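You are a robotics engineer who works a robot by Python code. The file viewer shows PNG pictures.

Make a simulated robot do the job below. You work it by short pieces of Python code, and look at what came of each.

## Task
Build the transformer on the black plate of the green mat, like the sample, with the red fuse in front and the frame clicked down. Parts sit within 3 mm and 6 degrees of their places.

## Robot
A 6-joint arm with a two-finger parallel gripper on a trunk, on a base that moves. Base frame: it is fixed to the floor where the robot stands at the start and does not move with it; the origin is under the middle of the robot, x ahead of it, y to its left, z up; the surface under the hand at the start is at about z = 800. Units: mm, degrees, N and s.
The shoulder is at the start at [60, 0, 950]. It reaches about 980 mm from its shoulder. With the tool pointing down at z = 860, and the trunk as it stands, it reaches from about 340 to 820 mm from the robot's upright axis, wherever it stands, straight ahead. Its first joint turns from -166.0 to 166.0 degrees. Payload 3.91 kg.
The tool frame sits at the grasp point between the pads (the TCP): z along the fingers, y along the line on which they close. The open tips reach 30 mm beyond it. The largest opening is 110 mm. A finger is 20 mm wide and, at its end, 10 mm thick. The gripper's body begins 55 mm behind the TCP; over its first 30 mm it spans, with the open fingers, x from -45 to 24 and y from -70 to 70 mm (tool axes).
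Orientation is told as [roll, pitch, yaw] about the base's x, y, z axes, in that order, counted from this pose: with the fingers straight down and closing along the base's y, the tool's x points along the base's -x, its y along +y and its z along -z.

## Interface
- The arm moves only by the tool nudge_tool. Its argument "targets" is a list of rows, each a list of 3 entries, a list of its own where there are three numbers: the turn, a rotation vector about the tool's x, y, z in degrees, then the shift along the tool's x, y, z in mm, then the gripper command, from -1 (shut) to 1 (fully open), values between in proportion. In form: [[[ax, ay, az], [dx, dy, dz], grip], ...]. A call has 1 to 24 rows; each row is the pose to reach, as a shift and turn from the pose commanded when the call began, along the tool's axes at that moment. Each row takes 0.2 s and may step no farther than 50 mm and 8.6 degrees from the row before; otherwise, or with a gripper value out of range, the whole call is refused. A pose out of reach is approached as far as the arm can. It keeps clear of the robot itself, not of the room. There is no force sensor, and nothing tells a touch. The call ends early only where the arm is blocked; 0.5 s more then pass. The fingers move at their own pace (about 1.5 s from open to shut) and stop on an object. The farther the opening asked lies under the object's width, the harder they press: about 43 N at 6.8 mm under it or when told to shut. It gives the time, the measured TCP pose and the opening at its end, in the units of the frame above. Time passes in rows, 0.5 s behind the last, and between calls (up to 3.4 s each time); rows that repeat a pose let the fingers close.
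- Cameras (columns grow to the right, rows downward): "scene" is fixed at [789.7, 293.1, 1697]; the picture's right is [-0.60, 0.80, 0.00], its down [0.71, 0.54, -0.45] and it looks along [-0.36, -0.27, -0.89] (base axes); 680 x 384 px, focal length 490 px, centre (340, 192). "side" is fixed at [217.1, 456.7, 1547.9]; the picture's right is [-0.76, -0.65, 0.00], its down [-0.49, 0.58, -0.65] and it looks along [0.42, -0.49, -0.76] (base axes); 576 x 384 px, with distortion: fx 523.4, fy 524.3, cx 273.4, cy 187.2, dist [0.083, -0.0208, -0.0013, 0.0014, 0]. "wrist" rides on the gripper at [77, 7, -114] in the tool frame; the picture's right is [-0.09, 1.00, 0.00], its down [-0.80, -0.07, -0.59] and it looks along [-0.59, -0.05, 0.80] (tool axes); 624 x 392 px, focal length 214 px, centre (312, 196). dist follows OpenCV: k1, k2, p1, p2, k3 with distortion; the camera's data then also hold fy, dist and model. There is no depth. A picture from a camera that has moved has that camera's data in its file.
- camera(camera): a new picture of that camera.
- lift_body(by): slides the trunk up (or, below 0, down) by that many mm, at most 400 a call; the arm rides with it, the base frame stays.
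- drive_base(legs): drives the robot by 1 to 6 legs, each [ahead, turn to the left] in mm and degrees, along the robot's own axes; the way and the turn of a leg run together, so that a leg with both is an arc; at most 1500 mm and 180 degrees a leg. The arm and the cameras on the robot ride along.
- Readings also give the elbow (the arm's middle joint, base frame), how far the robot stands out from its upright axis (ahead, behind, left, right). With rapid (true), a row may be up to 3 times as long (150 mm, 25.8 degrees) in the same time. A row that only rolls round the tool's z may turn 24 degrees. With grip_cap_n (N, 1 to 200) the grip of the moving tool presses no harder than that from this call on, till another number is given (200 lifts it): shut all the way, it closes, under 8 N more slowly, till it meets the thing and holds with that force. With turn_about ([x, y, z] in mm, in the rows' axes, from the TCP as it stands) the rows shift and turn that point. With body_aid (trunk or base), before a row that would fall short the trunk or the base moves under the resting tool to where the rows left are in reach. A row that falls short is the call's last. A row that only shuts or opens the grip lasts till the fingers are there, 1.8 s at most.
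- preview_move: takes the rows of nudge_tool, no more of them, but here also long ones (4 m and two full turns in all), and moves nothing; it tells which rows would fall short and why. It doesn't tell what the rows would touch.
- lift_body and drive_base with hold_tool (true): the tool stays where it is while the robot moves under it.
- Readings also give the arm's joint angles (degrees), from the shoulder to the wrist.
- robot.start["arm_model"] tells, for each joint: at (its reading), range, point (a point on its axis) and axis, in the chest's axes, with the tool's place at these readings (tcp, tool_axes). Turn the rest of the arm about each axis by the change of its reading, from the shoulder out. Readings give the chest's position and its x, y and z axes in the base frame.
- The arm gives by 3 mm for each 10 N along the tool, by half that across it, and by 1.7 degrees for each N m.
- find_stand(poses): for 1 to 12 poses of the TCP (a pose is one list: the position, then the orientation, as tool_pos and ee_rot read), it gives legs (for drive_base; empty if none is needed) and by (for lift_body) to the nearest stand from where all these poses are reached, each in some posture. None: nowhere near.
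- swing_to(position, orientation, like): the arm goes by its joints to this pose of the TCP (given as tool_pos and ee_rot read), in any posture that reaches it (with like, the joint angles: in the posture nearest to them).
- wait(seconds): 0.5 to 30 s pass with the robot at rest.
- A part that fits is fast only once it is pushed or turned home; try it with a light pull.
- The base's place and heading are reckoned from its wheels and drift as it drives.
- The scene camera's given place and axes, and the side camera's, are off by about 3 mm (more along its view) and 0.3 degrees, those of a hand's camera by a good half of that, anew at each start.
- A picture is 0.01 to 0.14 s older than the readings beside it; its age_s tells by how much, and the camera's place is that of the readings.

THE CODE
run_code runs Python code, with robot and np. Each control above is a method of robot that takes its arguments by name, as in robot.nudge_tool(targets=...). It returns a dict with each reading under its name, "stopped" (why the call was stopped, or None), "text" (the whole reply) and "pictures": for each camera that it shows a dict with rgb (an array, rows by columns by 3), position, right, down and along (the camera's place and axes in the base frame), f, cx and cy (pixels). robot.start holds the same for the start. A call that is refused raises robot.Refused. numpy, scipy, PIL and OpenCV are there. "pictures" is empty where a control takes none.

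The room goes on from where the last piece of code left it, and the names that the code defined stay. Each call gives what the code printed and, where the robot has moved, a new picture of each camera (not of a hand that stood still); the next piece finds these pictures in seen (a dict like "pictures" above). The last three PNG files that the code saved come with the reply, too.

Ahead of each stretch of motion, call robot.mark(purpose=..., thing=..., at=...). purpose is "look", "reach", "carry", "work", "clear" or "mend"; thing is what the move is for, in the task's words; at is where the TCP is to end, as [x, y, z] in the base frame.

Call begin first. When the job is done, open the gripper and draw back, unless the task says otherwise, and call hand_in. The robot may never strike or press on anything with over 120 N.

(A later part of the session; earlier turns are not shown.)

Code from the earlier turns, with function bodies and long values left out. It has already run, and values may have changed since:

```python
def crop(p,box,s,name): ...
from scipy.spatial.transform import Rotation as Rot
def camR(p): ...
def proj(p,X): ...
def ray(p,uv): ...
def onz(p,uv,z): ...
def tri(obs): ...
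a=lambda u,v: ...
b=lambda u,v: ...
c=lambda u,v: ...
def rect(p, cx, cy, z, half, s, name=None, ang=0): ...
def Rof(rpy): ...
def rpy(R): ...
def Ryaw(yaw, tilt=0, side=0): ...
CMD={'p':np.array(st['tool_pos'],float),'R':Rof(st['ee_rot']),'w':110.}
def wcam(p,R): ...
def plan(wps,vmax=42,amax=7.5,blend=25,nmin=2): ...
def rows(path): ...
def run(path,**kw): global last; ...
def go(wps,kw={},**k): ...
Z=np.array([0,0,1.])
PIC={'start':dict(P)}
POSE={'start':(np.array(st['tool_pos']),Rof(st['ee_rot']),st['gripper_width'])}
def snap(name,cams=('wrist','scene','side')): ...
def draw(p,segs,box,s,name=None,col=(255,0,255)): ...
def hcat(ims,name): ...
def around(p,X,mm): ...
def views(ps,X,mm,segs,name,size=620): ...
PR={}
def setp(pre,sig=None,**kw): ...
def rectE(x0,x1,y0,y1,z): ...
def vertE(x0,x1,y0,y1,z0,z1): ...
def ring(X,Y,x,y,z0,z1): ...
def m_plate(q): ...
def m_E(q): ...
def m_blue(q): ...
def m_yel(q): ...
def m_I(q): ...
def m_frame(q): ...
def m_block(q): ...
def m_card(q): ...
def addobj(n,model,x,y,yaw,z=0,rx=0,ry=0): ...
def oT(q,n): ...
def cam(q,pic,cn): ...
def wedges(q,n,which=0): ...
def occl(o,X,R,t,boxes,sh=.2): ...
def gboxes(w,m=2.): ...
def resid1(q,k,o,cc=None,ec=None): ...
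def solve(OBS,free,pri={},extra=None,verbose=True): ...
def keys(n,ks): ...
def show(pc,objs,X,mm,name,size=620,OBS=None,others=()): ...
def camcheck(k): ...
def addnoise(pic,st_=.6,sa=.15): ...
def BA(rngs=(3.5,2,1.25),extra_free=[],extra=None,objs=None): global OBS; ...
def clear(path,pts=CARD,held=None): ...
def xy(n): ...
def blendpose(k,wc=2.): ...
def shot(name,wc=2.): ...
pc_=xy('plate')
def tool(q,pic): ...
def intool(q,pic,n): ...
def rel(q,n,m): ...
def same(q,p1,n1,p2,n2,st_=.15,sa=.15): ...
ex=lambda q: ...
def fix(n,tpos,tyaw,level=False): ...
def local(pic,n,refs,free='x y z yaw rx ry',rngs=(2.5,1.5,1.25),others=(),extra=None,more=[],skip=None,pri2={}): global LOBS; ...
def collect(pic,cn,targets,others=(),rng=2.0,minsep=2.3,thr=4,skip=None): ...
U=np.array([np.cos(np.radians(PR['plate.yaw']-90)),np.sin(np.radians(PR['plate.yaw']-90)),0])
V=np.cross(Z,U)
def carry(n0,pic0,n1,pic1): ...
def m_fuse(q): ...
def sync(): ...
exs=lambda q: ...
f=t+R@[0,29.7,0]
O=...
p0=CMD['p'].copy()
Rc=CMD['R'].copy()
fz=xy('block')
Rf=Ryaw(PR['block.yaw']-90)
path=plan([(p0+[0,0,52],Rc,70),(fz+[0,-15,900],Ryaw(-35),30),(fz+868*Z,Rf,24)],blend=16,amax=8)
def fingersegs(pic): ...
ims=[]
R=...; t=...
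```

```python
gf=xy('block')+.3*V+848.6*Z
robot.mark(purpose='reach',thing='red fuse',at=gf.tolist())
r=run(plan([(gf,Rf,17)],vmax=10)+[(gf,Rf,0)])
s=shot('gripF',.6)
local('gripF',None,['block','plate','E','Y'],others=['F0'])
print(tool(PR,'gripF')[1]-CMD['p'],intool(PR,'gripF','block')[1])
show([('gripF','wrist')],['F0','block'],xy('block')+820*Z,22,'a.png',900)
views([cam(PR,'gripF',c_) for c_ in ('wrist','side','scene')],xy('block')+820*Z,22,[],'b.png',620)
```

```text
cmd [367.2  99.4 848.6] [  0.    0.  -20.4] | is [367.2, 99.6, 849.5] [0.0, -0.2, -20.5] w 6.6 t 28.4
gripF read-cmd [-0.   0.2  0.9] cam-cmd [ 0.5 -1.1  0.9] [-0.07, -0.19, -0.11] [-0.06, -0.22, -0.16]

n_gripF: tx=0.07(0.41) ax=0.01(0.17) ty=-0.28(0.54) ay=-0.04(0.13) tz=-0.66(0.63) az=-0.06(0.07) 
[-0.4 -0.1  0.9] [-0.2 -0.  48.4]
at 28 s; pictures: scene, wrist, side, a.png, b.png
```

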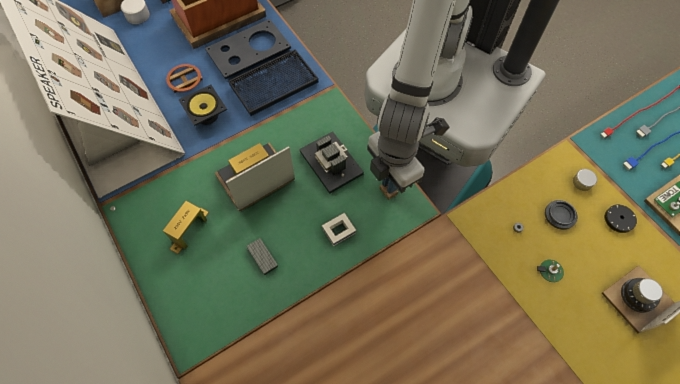

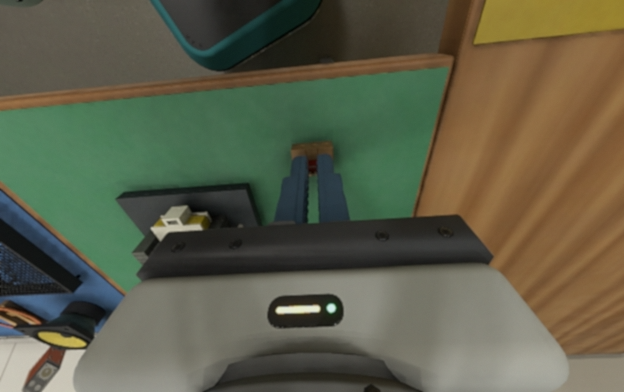

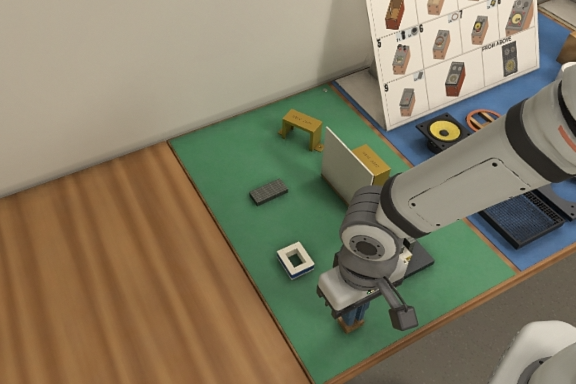

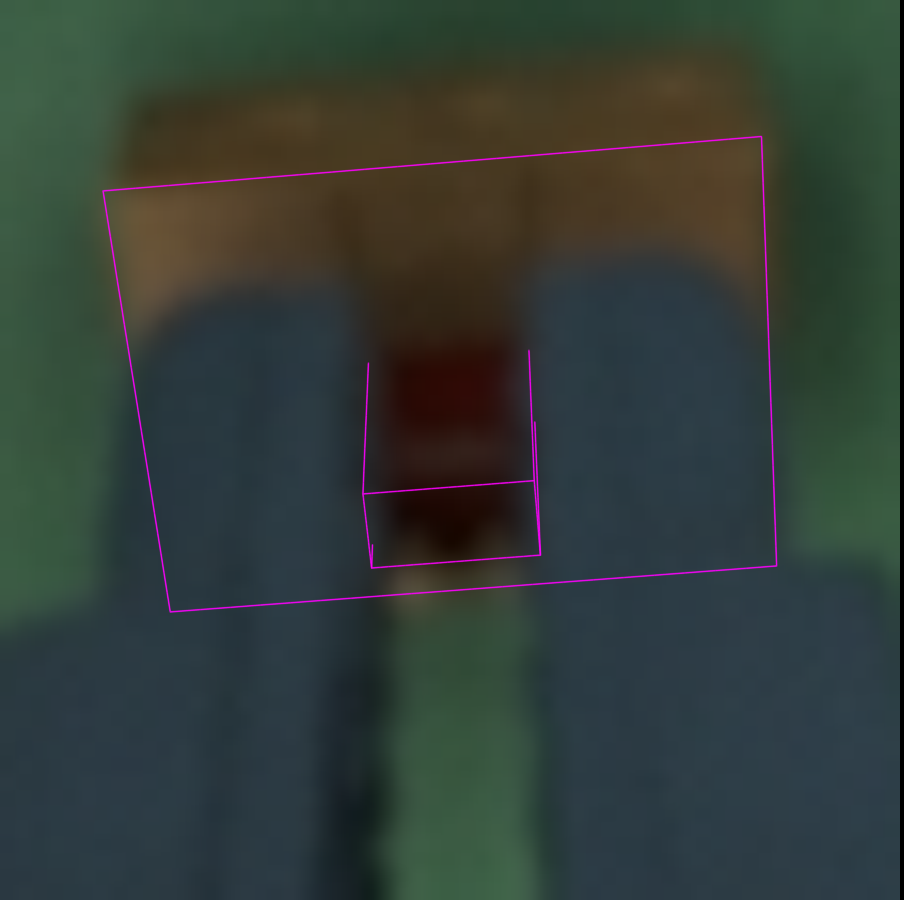

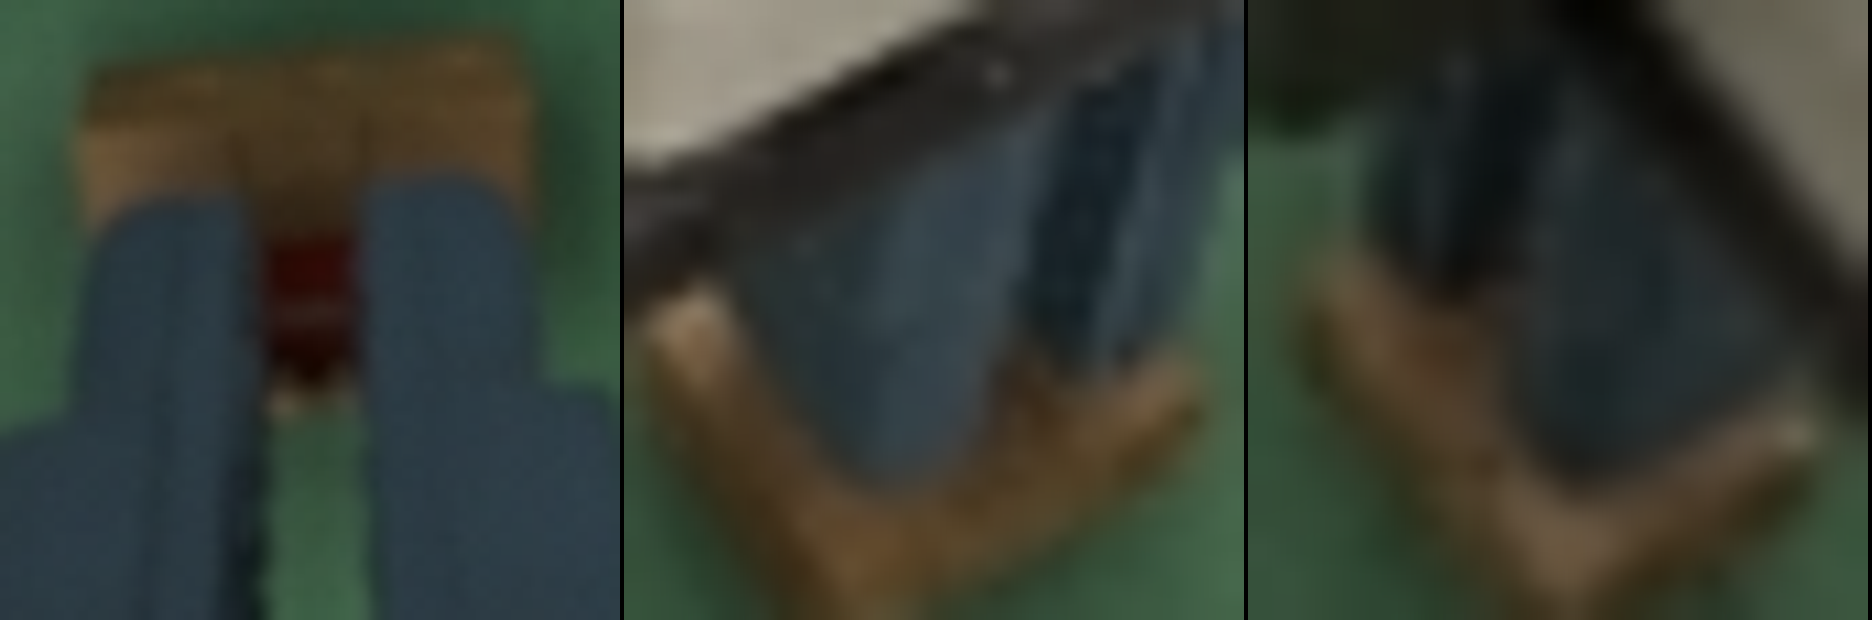

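```python
Ry_,ty_=oT(PR,'Y'); slot=ty_+Ry_@[0,PR['h.sc'],0]; slot[2]=0; print(slot)
hf=slot-.1*U
robot.mark(purpose='carry',thing='red fuse',at=(hf+868*Z).tolist())
path=[(gf+5*Z,Rf,0),(gf+15*Z,Rf,0)]
keep=dict(CMD); CMD['p']=gf+15*Z
path+=plan([(gf+48*Z,Rf,0),(hf+898*Z-3*U+10*V,Rf,0),(hf+888*Z,Rf,0)],blend=25,vmax=32)+[(hf+887*Z,Rf,0)]
CMD.update(keep)
for p,R,w_ in path: print(p)
r=run(path)
s=shot('hovF',.6)
local('hovF','Y',['plate','E','block'],'x y z yaw')
print(tool(PR,'hovF')[1]-CMD['p'],rel(PR,'Y','E'))
carry('F0','gripF','F1','hovF'); print(rel(PR,'F1','Y'))
show([('hovF','wrist')],['F1','Y','E'],slot+842*Z,28,'a.png',1000,OBS=LOBS)
views([cam(PR,'hovF',c_) for c_ in ('wrist','side','scene')],slot+842*Z,22,[],'b.png',620)
```

```text
[356.3 -25.1   0. ]
[367.2  99.4 853.6]
[367.2  99.4 863.6]
[367.2  99.4 876.6]
[366.   85.9 895.6]
[363.4  57.5 897.1]
[360.9  29.1 897.5]
[358.3   0.6 897.6]
[356.7 -18.  894.3]
[356.2 -25.1 888. ]
[356.2 -25.1 887. ]
cmd [356.2 -25.1 887. ] [  0.    0.  -20.4] | is [355.5, -24.6, 888.0] [-0.1, 0.0, -20.4] w 6.6 t 30.6
hovF read-cmd [-0.7  0.5  1. ] cam-cmd [ 0.4 -0.6  0.3] [-0.09, 0.03, -0.01] [-0.02, 0.25, 0.0]

n_hovF: tx=-0.24(0.49) ax=0.02(0.14) ty=0.74(0.48) ay=0.06(0.11) tz=-0.90(0.23) az=-0.00(0.05) 
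Y: x=390.29(8.00) y=-37.86(8.00) z=9.92(8.00) yaw=61.40(8.00) 
[-0.1 -0.1  1.5] (array([0.1, 6.6, 1.8]), array([  0.,   0., 172.]))
(array([-5.3, 35.9, 33.1]), array([ 0.2, -0. ,  8.3]))
at 31 s; pictures: scene, wrist, side, a.png, b.png
```

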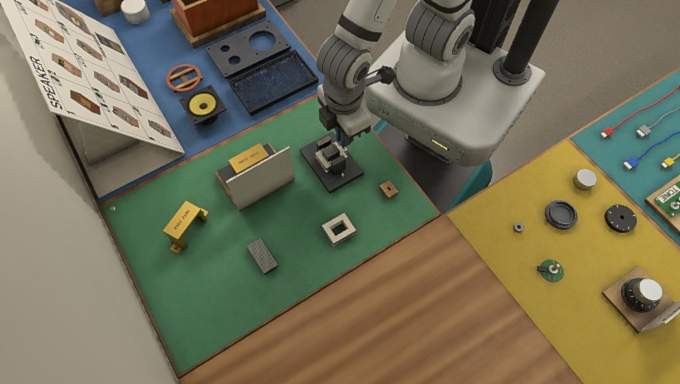

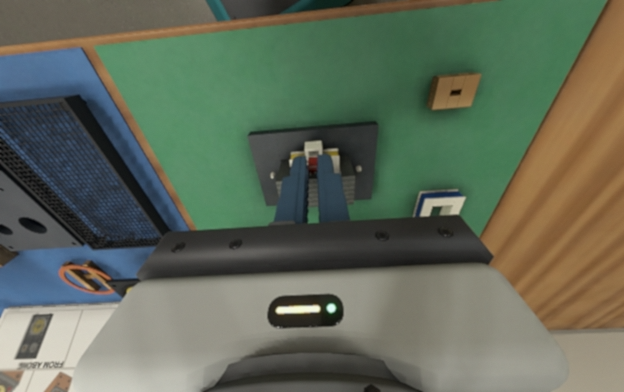

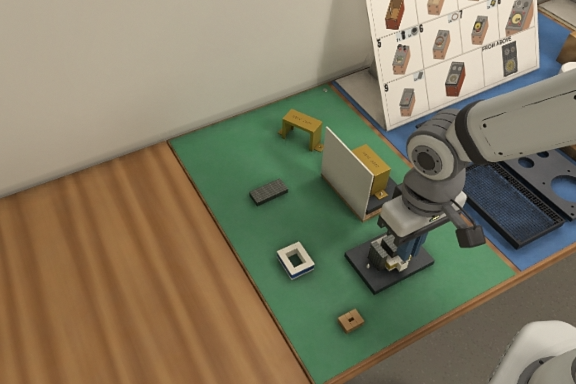

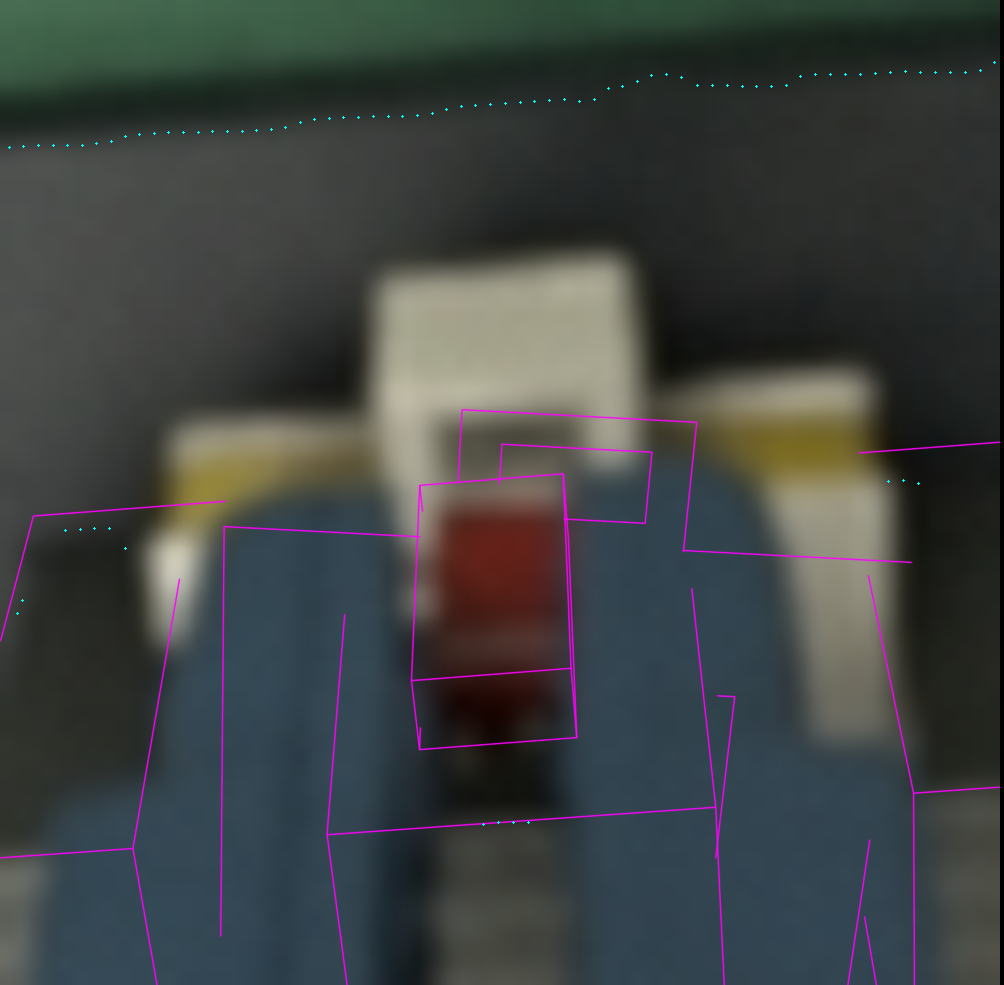

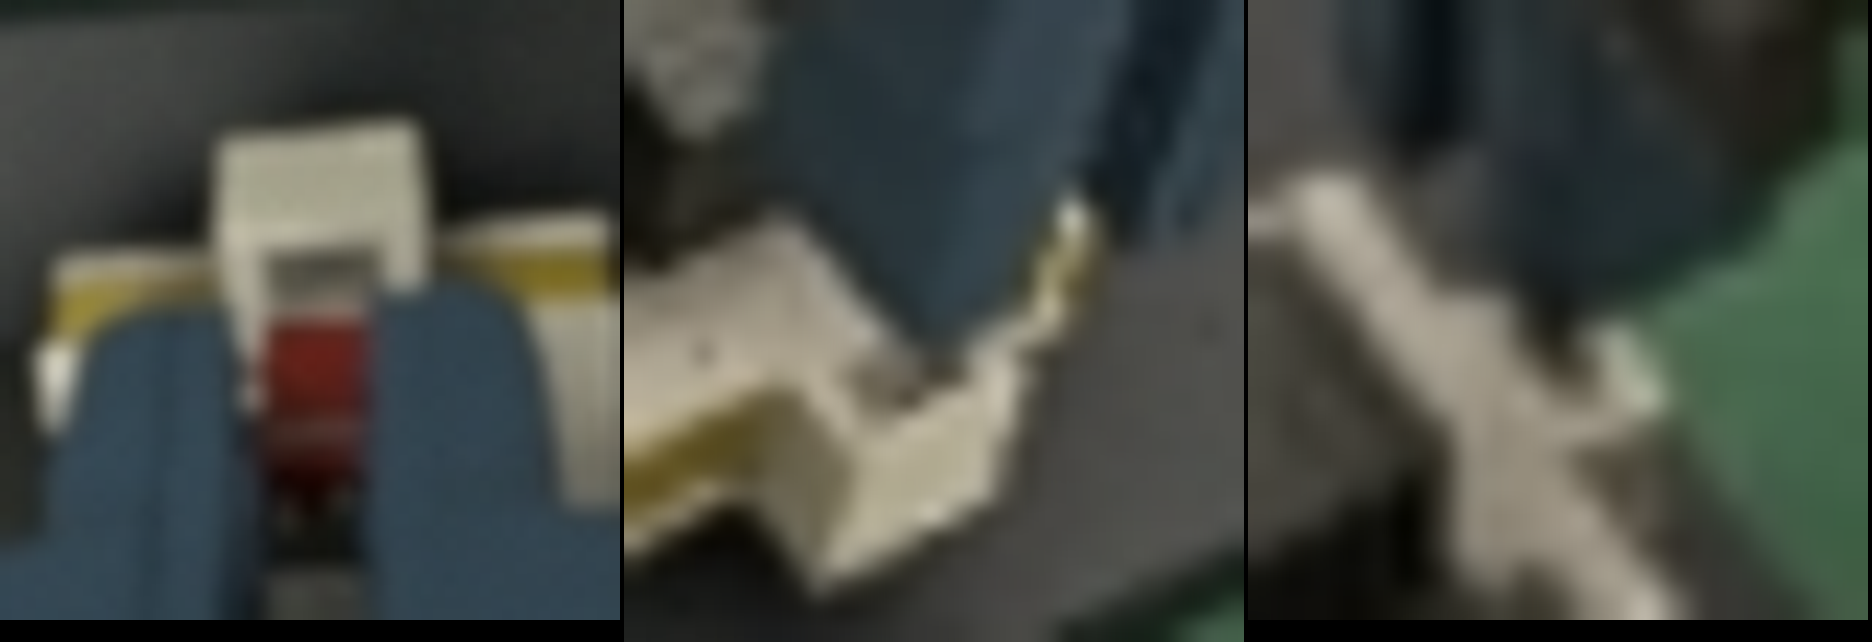

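```python
def m_yel2(q):
    u_,o_,b_=m_yel(q); X,Y,h,hd,hz=q['c.A']/2,q['c.B']/2,q['h.w']/2,q['h.d'],q['h.z']
    u_=u_+[((-h,hd,0),(h,hd,0)),((-h,hd,0),(-h,hd,hz)),((h,hd,0),(h,hd,hz)),((-X,Y,0),(-h,Y,0)),((h,Y,0),(X,Y,0))]
    return u_,rectE(-X,X,-Y,Y,q['c.H']-1.5),b_
PR['h.z']=PR['c.H']
addobj('Y',m_yel2,*xy('E')[:2],PR['plate.yaw'],z=19)
local('hovF',None,['plate','E','block','blue0'],others=['Y'])
for rg in (1.5,1.25):
    O={}
    for k in ('hovF','gripF','preF'): O.update(collect(k,'wrist',['Y'],['E','plate'],rng=rg,minsep=2))
    solve(O,keys('Y','x y z yaw'),pri={'Y.z':(19.08,.3),'Y.yaw':(69.5,.6),'Y.x':(PR['E.x'],.5),'Y.y':(PR['E.y'],.5)},verbose=rg<1.4)
print(tool(PR,'hovF')[1]-CMD['p'],rel(PR,'Y','E'))
carry('F0','gripF','F1','hovF'); print(rel(PR,'F1','Y'))
show([('hovF','wrist')],['F1','Y','E'],slot+842*Z,22,'a.png',1000,OBS=O)
for k in ('gripF','hovF'):
    im=PIC[k]['wrist']['rgb'][150:178,311:315].astype(float).mean(1); print(k); print(np.c_[np.arange(150,178),im].T.astype(int))
R,t=tool(PR,'hovF'); c_=cam(PR,'hovF','wrist')
for z in (22.4,30,36.4,40,42,44,46): print(z,proj(c_,t+R@[1.8,0,z])[0]-.5)
print('top back',proj(c_,t+R@[-2.2,0,22.4])[0]-.5)
views([cam(PR,'hovF',c_) for c_ in ('wrist','side','scene')],xy('block')+812*Z,14,[],'b.png',620)
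```

```text
n_hovF: tx=-0.24(0.49) ax=0.01(0.14) ty=0.73(0.48) ay=0.06(0.11) tz=-0.91(0.23) az=-0.00(0.05) 

Y: x=384.57(0.14) y=-35.08(0.26) z=19.08(0.21) yaw=69.30(0.38) 
[-0.1 -0.1  1.5] (array([-0.5,  0.2, 11. ]), array([  0. ,   0. , 179.9]))
(array([-0.9, 30. , 23.9]), array([ 0.2, -0. ,  0.4]))
gripF
[[150 151 152 153 154 155 156 157 158 159 160 161 162 163 164 165 166 167 168 169 170 171 172 173 174 175 176 177]
 [ 69  70  68  64  60  56  52  50  48  47  44  44  46  45  42  45  49  46  38  33  28  27  31  43  57  60  56  52]
 [ 54  54  53  50  45  42  39  37  34  27  16  10  10  11  12  21  30  27  17  11   8  10  17  33  52  62  68  72]
 [ 31  32  32  29  26  24  23  22  20  16   8   5   5   6   7  15  24  21  12   6   2   4   8  21  36  45  50  53]]
hovF
[[150 151 152 153 154 155 156 157 158 159 160 161 162 163 164 165 166 167 168 169 170 171 172 173 174 175 176 177]
 [159 113  80  81  91 107 121 108  92  97  99  95  90  83  74  72  75  68  56  48  34  27  26  25  24  21  19  19]
 [155 110  77  78  88 100 103  73  40  34  32  32  31  30  28  36  47  43  29  18   9   8  14  18  22  21  20  20]
 [138  96  66  67  75  87  91  64  32  26  25  24  23  22  21  29  41  37  24  15   6   5  10  13  16  16  15  16]]
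22.4 [311.9 168.2]
30 [311.9 163.3]
36.4 [311.9 159.5]
40 [311.9 157.5]
42 [311.9 156.4]
44 [311.9 155.3]
46 [311.9 154.2]
top back [312.4 172.9]
at 31 s; pictures: a.png, b.png
```

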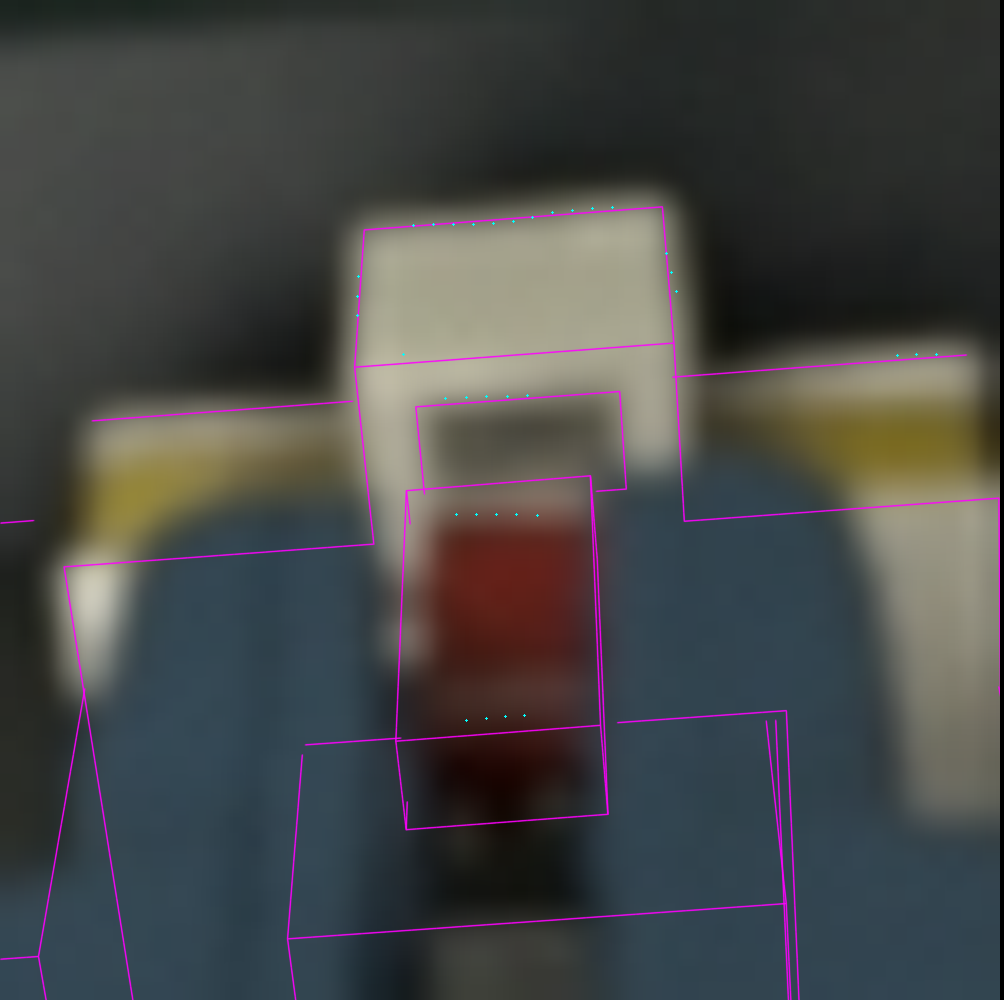

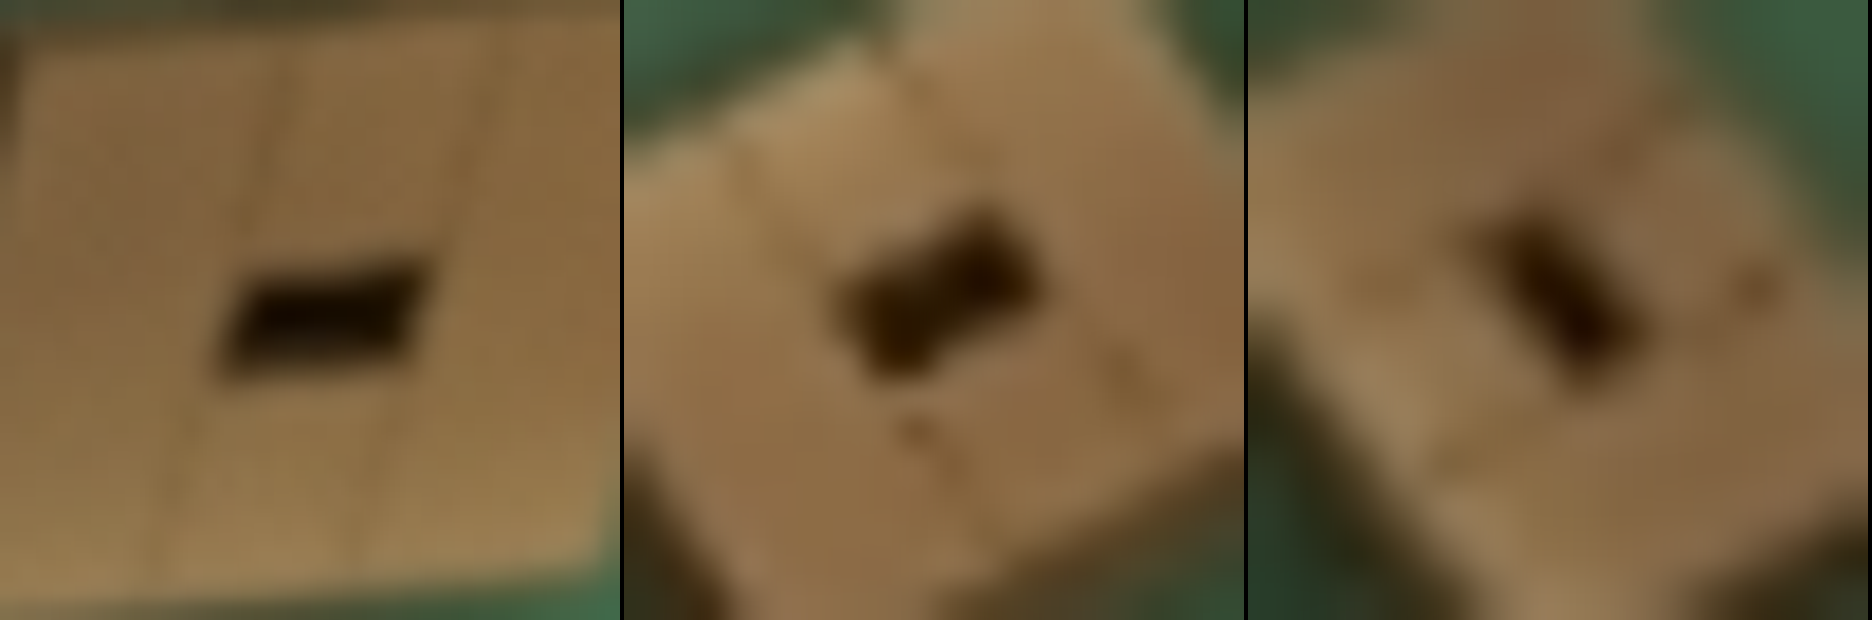

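```python
p1=CMD['p']+.85*V+.1*U; R1=Ryaw(PR['block.yaw']-90-.2)
robot.mark(purpose='carry',thing='red fuse',at=(p1-21*Z).tolist())
r=run([(p1-3*Z,R1,0),(p1-6.5*Z,R1,0),(p1-9.5*Z,R1,0),(p1-11.5*Z,R1,0),(p1-13*Z,R1,0),(p1-14*Z,R1,0)])
s=shot('inF',.6)
local('inF',None,['plate','E','block','blue0','Y'])
PR['u.H']=19; PR['F0.z']=7
carry('F0','gripF','F2','inF'); print(tool(PR,'inF')[1]-CMD['p'],rel(PR,'F2','Y'))
show([('inF','wrist')],['F2','Y','E'],slot+838*Z,22,'a.png',1000)
im=PIC['inF']['wrist']['rgb'][150:178,311:315].astype(float).mean(1); print(np.c_[np.arange(150,178),im].T.astype(int))
views([cam(PR,'inF',c_) for c_ in ('wrist','side','scene')],slot+838*Z,22,[],'b.png',620)
```

```text
cmd [356.6 -24.3 873. ] [  0.    0.  -20.6] | is [355.8, -24.7, 873.8] [0.0, 0.2, -20.5] w 6.6 t 32.2
inF read-cmd [-0.8 -0.4  0.8] cam-cmd [-0.5 -1.7  2.5] [0.07, 0.19, 0.09] [-0.08, 0.02, 0.19]

n_inF: tx=0.82(0.45) ax=-0.01(0.14) ty=-0.42(0.44) ay=0.05(0.11) tz=0.70(0.21) az=-0.08(0.05) 
[0.  0.  0.3] (array([ 0.2, 29.8, 11.8]), array([ 0.2, -0. ,  0.4]))
[[150 151 152 153 154 155 156 157 158 159 160 161 162 163 164 165 166 167 168 169 170 171 172 173 174 175 176 177]
 [153 152 153 154 154 153 143 115  93  77  66  68  70  68  63  64  68  62  52  43  30  23  23  22  21  20  16  13]
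 [151 150 150 151 151 151 139 109  80  53  31  26  25  24  23  32  43  39  26  16   7   6  12  16  17  18  16  13]
 [130 128 129 129 130 131 122  94  69  45  24  19  18  19  18  26  37  33  22  12   4   4  10  13  15  15  13  10]]
at 32 s; pictures: scene, wrist, side, a.png, b.png
```

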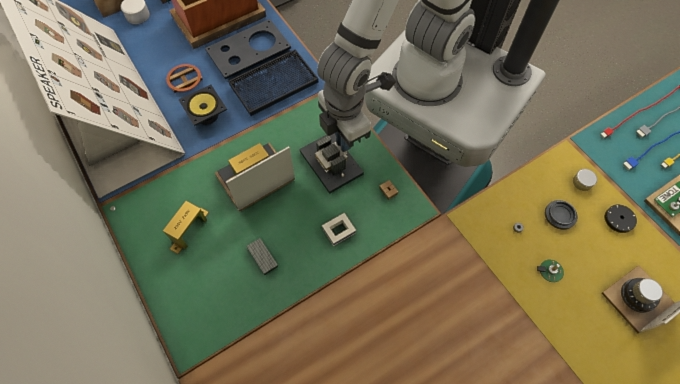

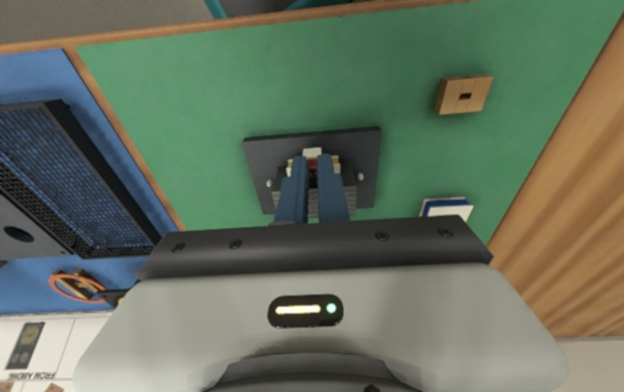

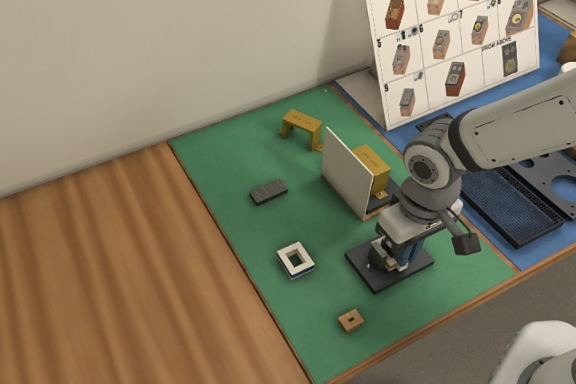

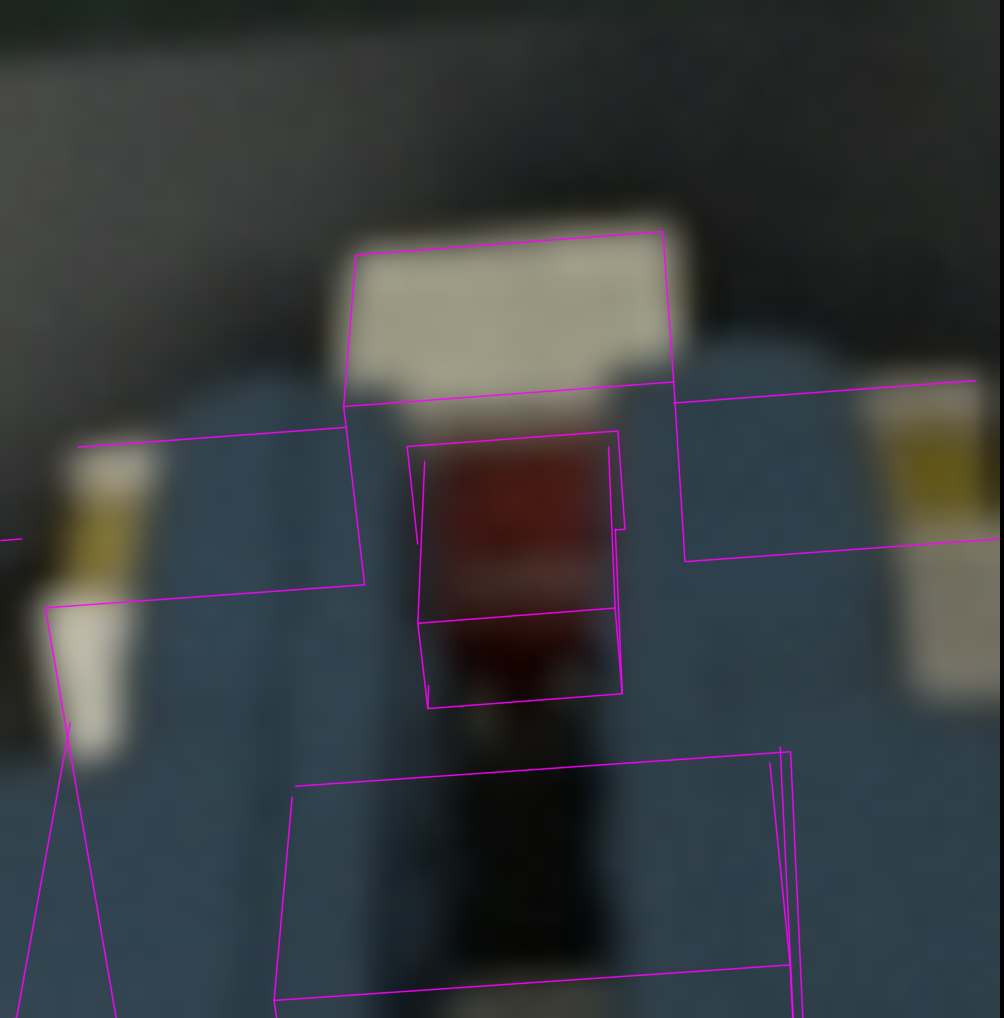

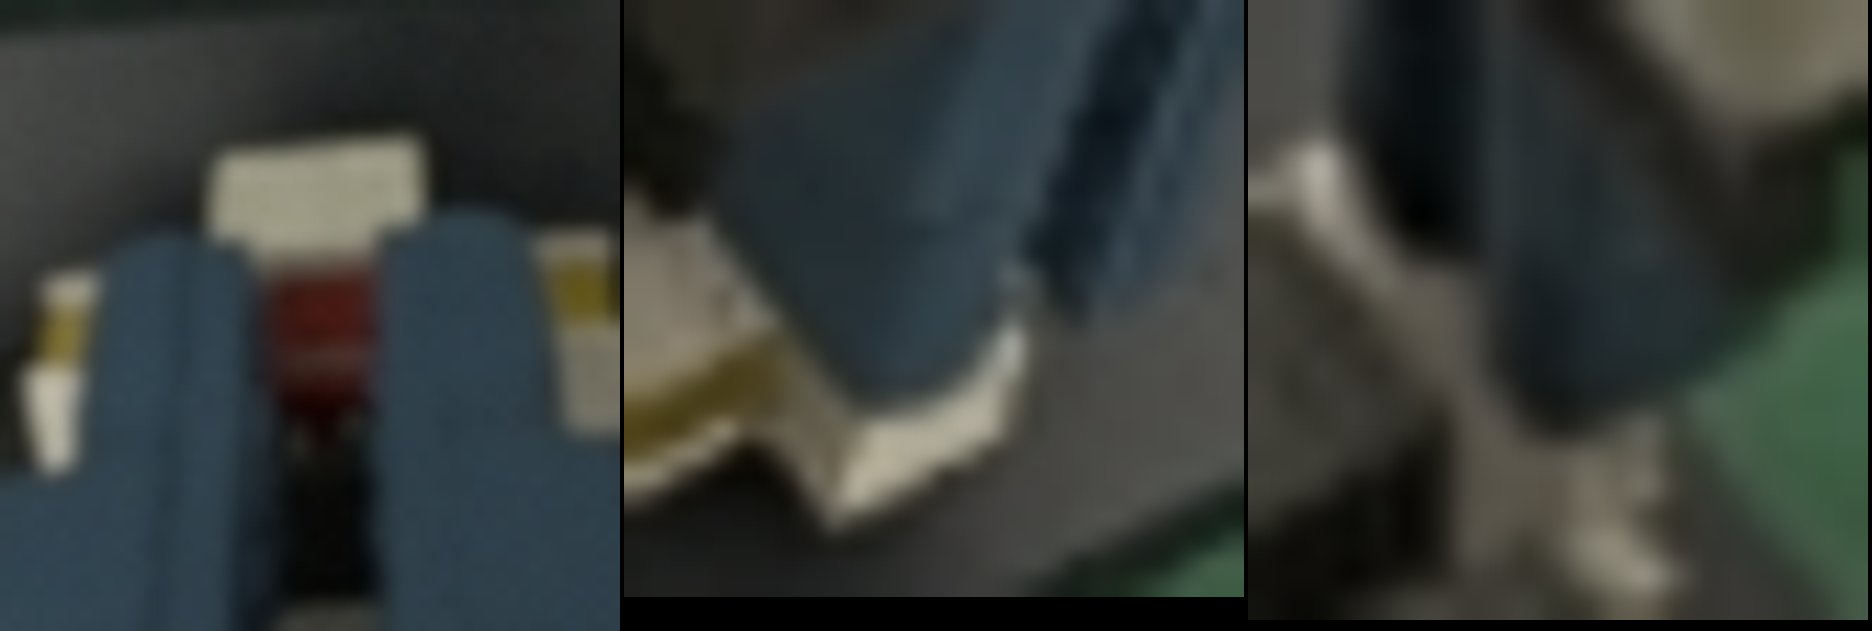

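```python
p1=CMD['p']-.1*V; R1=CMD['R']
robot.mark(purpose='carry',thing='red fuse',at=(p1-7.5*Z).tolist())
r=run([(p1-2.5*Z,R1,0),(p1-5*Z,R1,0),(p1-6.7*Z,R1,0),(p1-7.5*Z,R1,0)])
s=shot('downF',.6)
local('downF',None,['plate','E','block','blue0','Y'])
carry('F0','gripF','F3','downF'); print(tool(PR,'downF')[1]-CMD['p'],rel(PR,'F3','Y'))
show([('downF','wrist')],['F3','Y','E'],slot+838*Z,22,'a.png',1000)
im=PIC['downF']['wrist']['rgb'][150:178,311:315].astype(float).mean(1); print(np.c_[np.arange(150,178),im].T.astype(int))
```

```text
cmd [356.6 -24.4 865.5] [  0.    0.  -20.6] | is [357.1, -23.0, 866.4] [0.0, 0.2, -20.5] w 6.6 t 33.3
downF read-cmd [0.5 1.4 0.9] cam-cmd [1.6 0.4 0.5] [0.07, 0.19, 0.09] [-0.05, 0.05, 0.05]

n_downF: tx=-0.64(0.43) ax=-0.02(0.14) ty=0.09(0.43) ay=-0.05(0.11) tz=-0.61(0.18) az=-0.16(0.05) 
[0.3 0.1 0.9] (array([ 0.2, 29.6,  4.9]), array([0.2, 0.1, 0.4]))
[[150 151 152 153 154 155 156 157 158 159 160 161 162 163 164 165 166 167 168 169 170 171 172 173 174 175 176 177]
 [ 46  92 128 136 133 129 126 124 123 122 109  79  54  40  32  36  41  41  36  32  24  18  18  27  41  48  48  46]
 [ 46  91 126 134 131 127 124 122 121 120 107  75  46  26  14  18  25  23  16  10   6   6  11  24  39  48  48  46]
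 [ 40  79 110 115 112 108 105 104 103 103  92  63  38  20   9  14  21  20  12   8   4   4   9  20  35  42  42  40]]
at 33 s; pictures: scene, wrist, side, a.png
```

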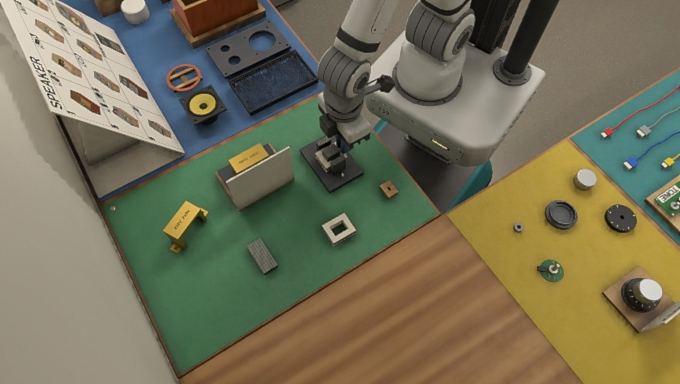

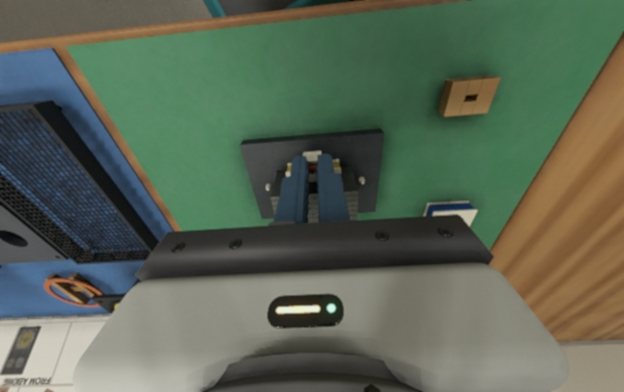

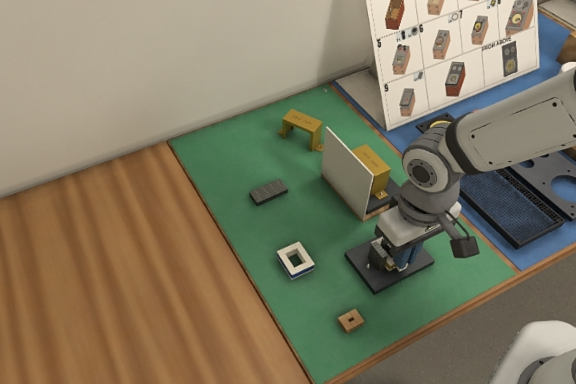

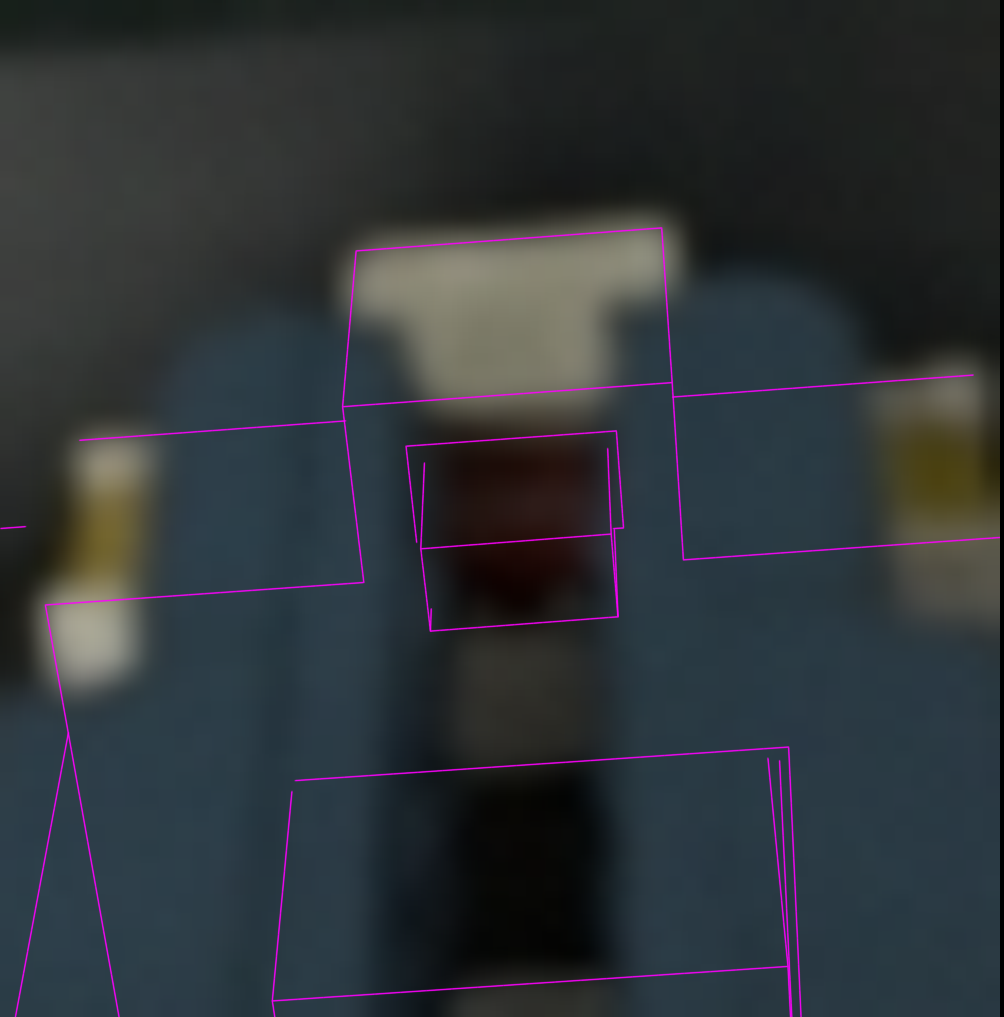

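```python
p0=CMD['p'].copy(); Rc=CMD['R'].copy()
robot.mark(purpose='clear',thing='red fuse',at=p0.tolist())
r=run([(p0,Rc,18)])
ba=PR['blue0.yaw']; bx_=np.array([np.cos(np.radians(ba)),np.sin(np.radians(ba)),0])
gb=xy('blue0')-16.8*bx_; Rb=Ryaw(ba-180)
path=plan([(p0+[0,0,38],Rc,18),([440,48,903],Ryaw(-80),55),(gb+[0,0,885],Ryaw(-107),68),(gb+862*Z,Rb,68)],blend=14,amax=8)
for (p,R,w_),c_ in zip(path,clear(path)): print(p,rpy(R),round(w_),c_)
assert clear(path).min()>20
robot.mark(purpose='reach',thing='blue coil',at=(gb+833.5*Z).tolist())
r=run(path)
s=shot('preB',.6)
local('preB','blue0',['plate','I0'],'x y yaw',others=['E','Y'],pri2={'blue0.x':(PR['blue0.x'],.3),'blue0.y':(PR['blue0.y'],.3)})
print(tool(PR,'preB')[1]-CMD['p'],intool(PR,'preB','blue0')[1])
show([('preB','wrist')],['blue0'],xy('blue0')+810*Z,50,'a.png',900,OBS=LOBS)
addobj('F',m_fuse,slot[0],slot[1],PR['plate.yaw'],z=24)
show([('preB','side'),('preB','scene'),('preB','wrist')],['Y','E','F'],slot+835*Z,35,'c.png',640)
```

```text
cmd [356.6 -24.4 865.5] [  0.    0.  -20.6] | is [357.0, -22.9, 866.3] [0.0, 0.1, -20.5] w 17.4 t 33.8
[356.6 -24.4 884. ] [  0.    0.  -20.6] 18 71.0
[364.  -17.9 903.1] [  0.    0.  -25.9] 21 73.0
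[374.9  -8.5 903.4] [  0.    0.  -33.7] 26 70.0
[385.9   1.  903.3] [  0.    0.  -41.4] 31 68.0
[396.8  10.5 903.3] [  0.    0.  -49.2] 36 67.0
[407.7  19.9 903.2] [  0.   0. -57.] 41 69.0
[418.6  29.4 903.1] [  0.    0.  -64.8] 46 72.0
[429.5  38.9 903.1] [  0.    0.  -72.5] 50 77.0
[441.4  46.5 901.7] [  0.    0.  -80.3] 55 81.0
[455.6  50.  897.6] [  0.    0.  -88.1] 59 81.0
[470.6  52.  892.4] [  0.    0.  -95.8] 63 82.0
[485.3  53.9 886.5] [   0.     0.  -103.6] 66 84.0
[492.   54.8 875.4] [   0.     0.  -108.8] 68 82.0
[492.1  54.8 862. ] [   0.     0.  -111.4] 68 75.0
cmd [492.1  54.8 862. ] [   0.     0.  -111.4] | is [492.6, 55.5, 862.1] [0.0, -0.1, -111.3] w 67.6 t 37.4
preB read-cmd [0.5 0.7 0.1] cam-cmd [-0.3 -0.9  0.3] [-0.09, 0.04, 0.08] [-0.13, 0.1, -0.06]

n_preB: tx=-0.97(0.44) ax=0.01(0.12) ty=-0.18(0.45) ay=0.11(0.11) tz=-0.00(0.34) az=0.10(0.08) 
blue0: x=497.87(0.22) y=70.62(0.22) yaw=68.64(0.24) 
[-0.5  0.3 -0.1] [16.7  0.  60.7]
at 37 s; pictures: scene, wrist, side, a.png, c.png
```

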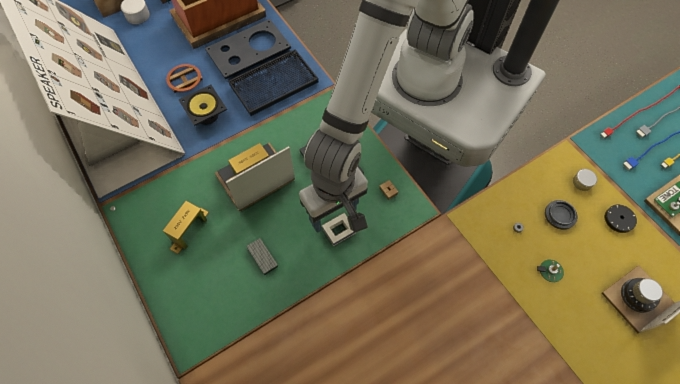

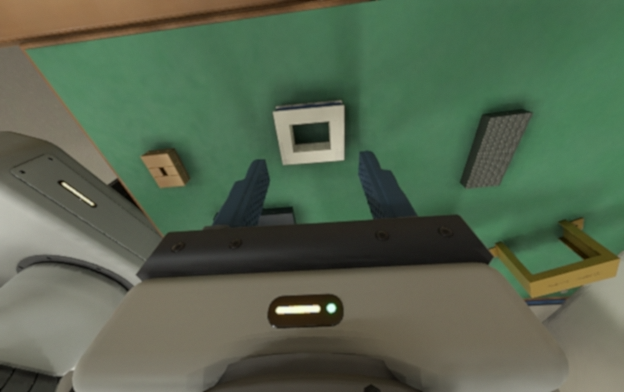

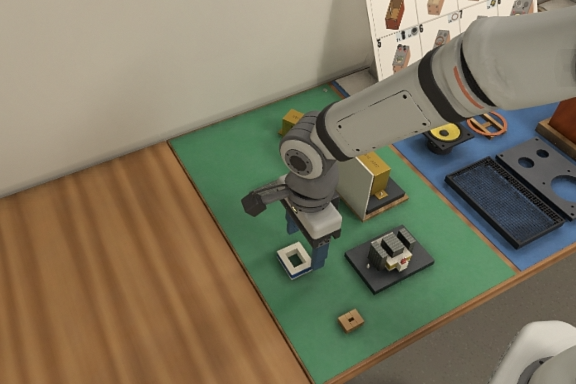

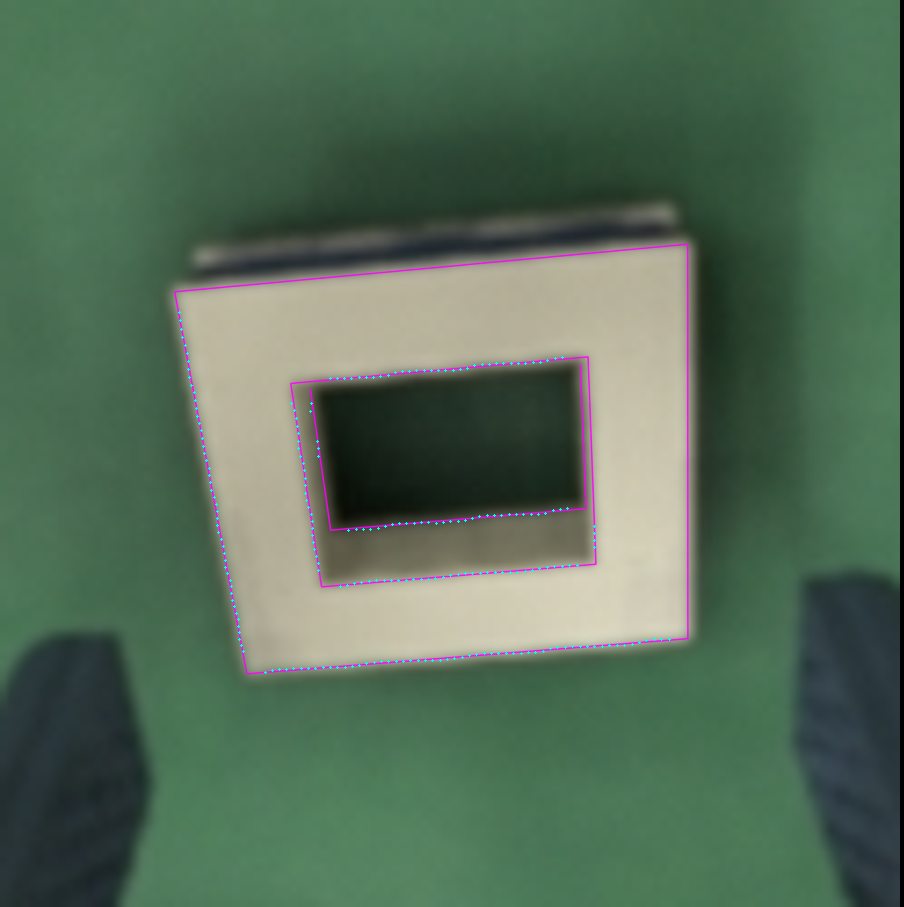

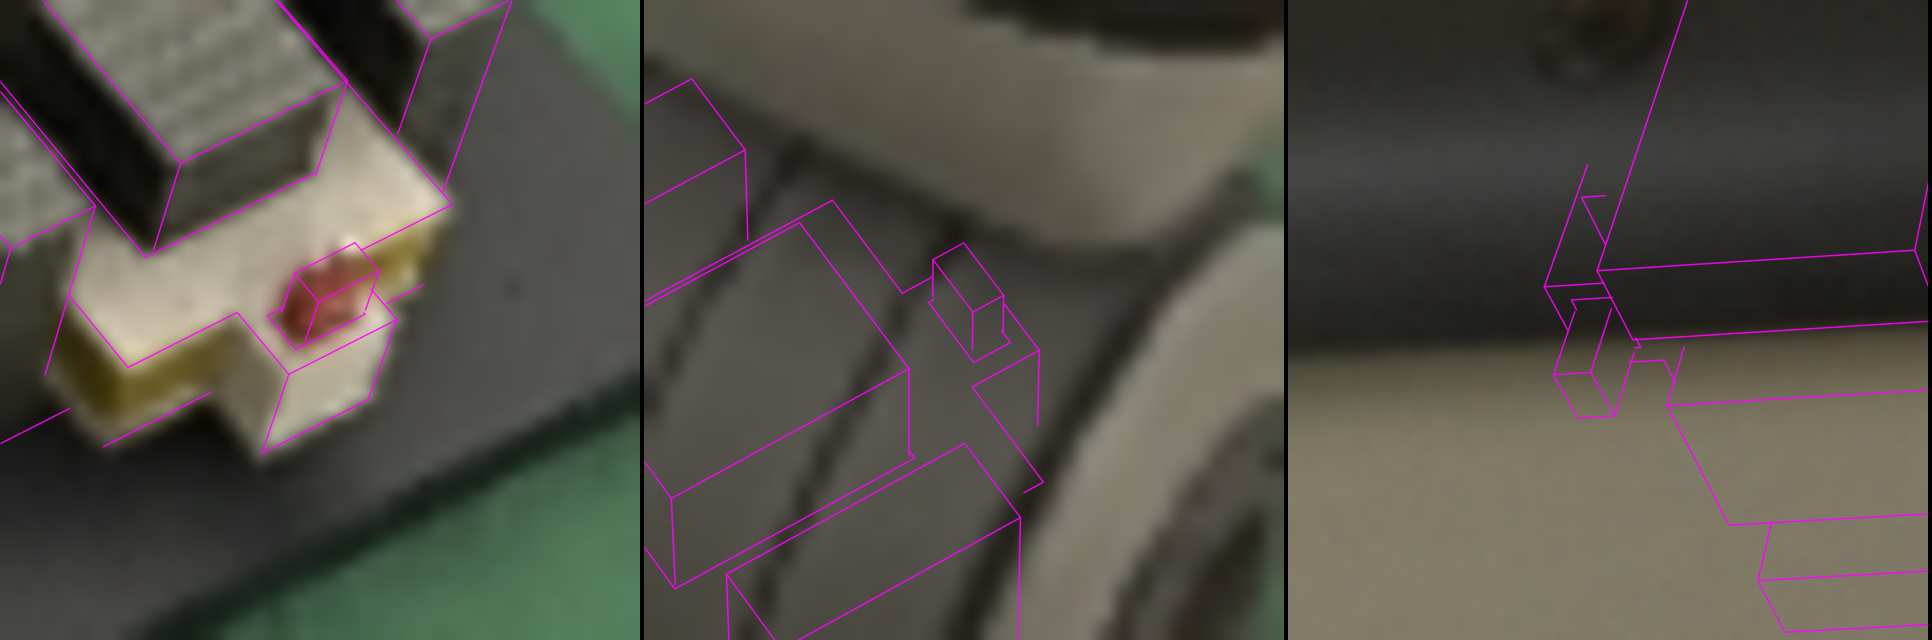

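```python
gb=CMD['p']*[1,1,0]; Rb=CMD['R']
robot.mark(purpose='reach',thing='blue coil',at=(gb+833.5*Z).tolist())
r=run(plan([(gb+833.5*Z,Rb,62)],vmax=16)+[(gb+833.5*Z,Rb,41)])
s=shot('gripB',.6)
addobj('B1',m_blue,*xy('blue0')[:2],PR['blue0.yaw'])
local('gripB','B1',['block','I0','frame0'],'x y z yaw rx ry',pri2={'B1.z':(0,.3),'B1.rx':(0,.5),'B1.ry':(0,.5)})
Ri,ti=intool(PR,'gripB','B1'); print(ti,Rot.from_matrix(Ri).as_euler('xyz',degrees=True),tool(PR,'gripB')[1]-CMD['p'])
show([('gripB','wrist')],['B1'],xy('blue0')+810*Z,50,'a.png',900,OBS=LOBS)
```

```text
cmd [492.1  54.8 833.5] [   0.     0.  -111.4] | is [492.9, 55.1, 834.1] [0.0, -0.1, -111.3] w 50.2 t 39.2
gripB read-cmd [0.8 0.3 0.6] cam-cmd [ 1.  -1.   0.1] [-0.09, 0.04, 0.08] [-0.03, -0.08, -0.05]

n_gripB: tx=-2.15(0.39) ax=-0.05(0.12) ty=0.69(0.33) ay=0.28(0.08) tz=0.31(0.07) az=0.04(0.02) 
B1: x=497.63(0.21) y=70.68(0.14) z=0.01(0.24) yaw=68.71(0.24) rx=-0.10(0.32) ry=0.08(0.25) 
[17.5  0.  32.7] [-179.8    0.     0.1] [-1.  -0.4  0.3]
at 39 s; pictures: scene, wrist, side, a.png
```

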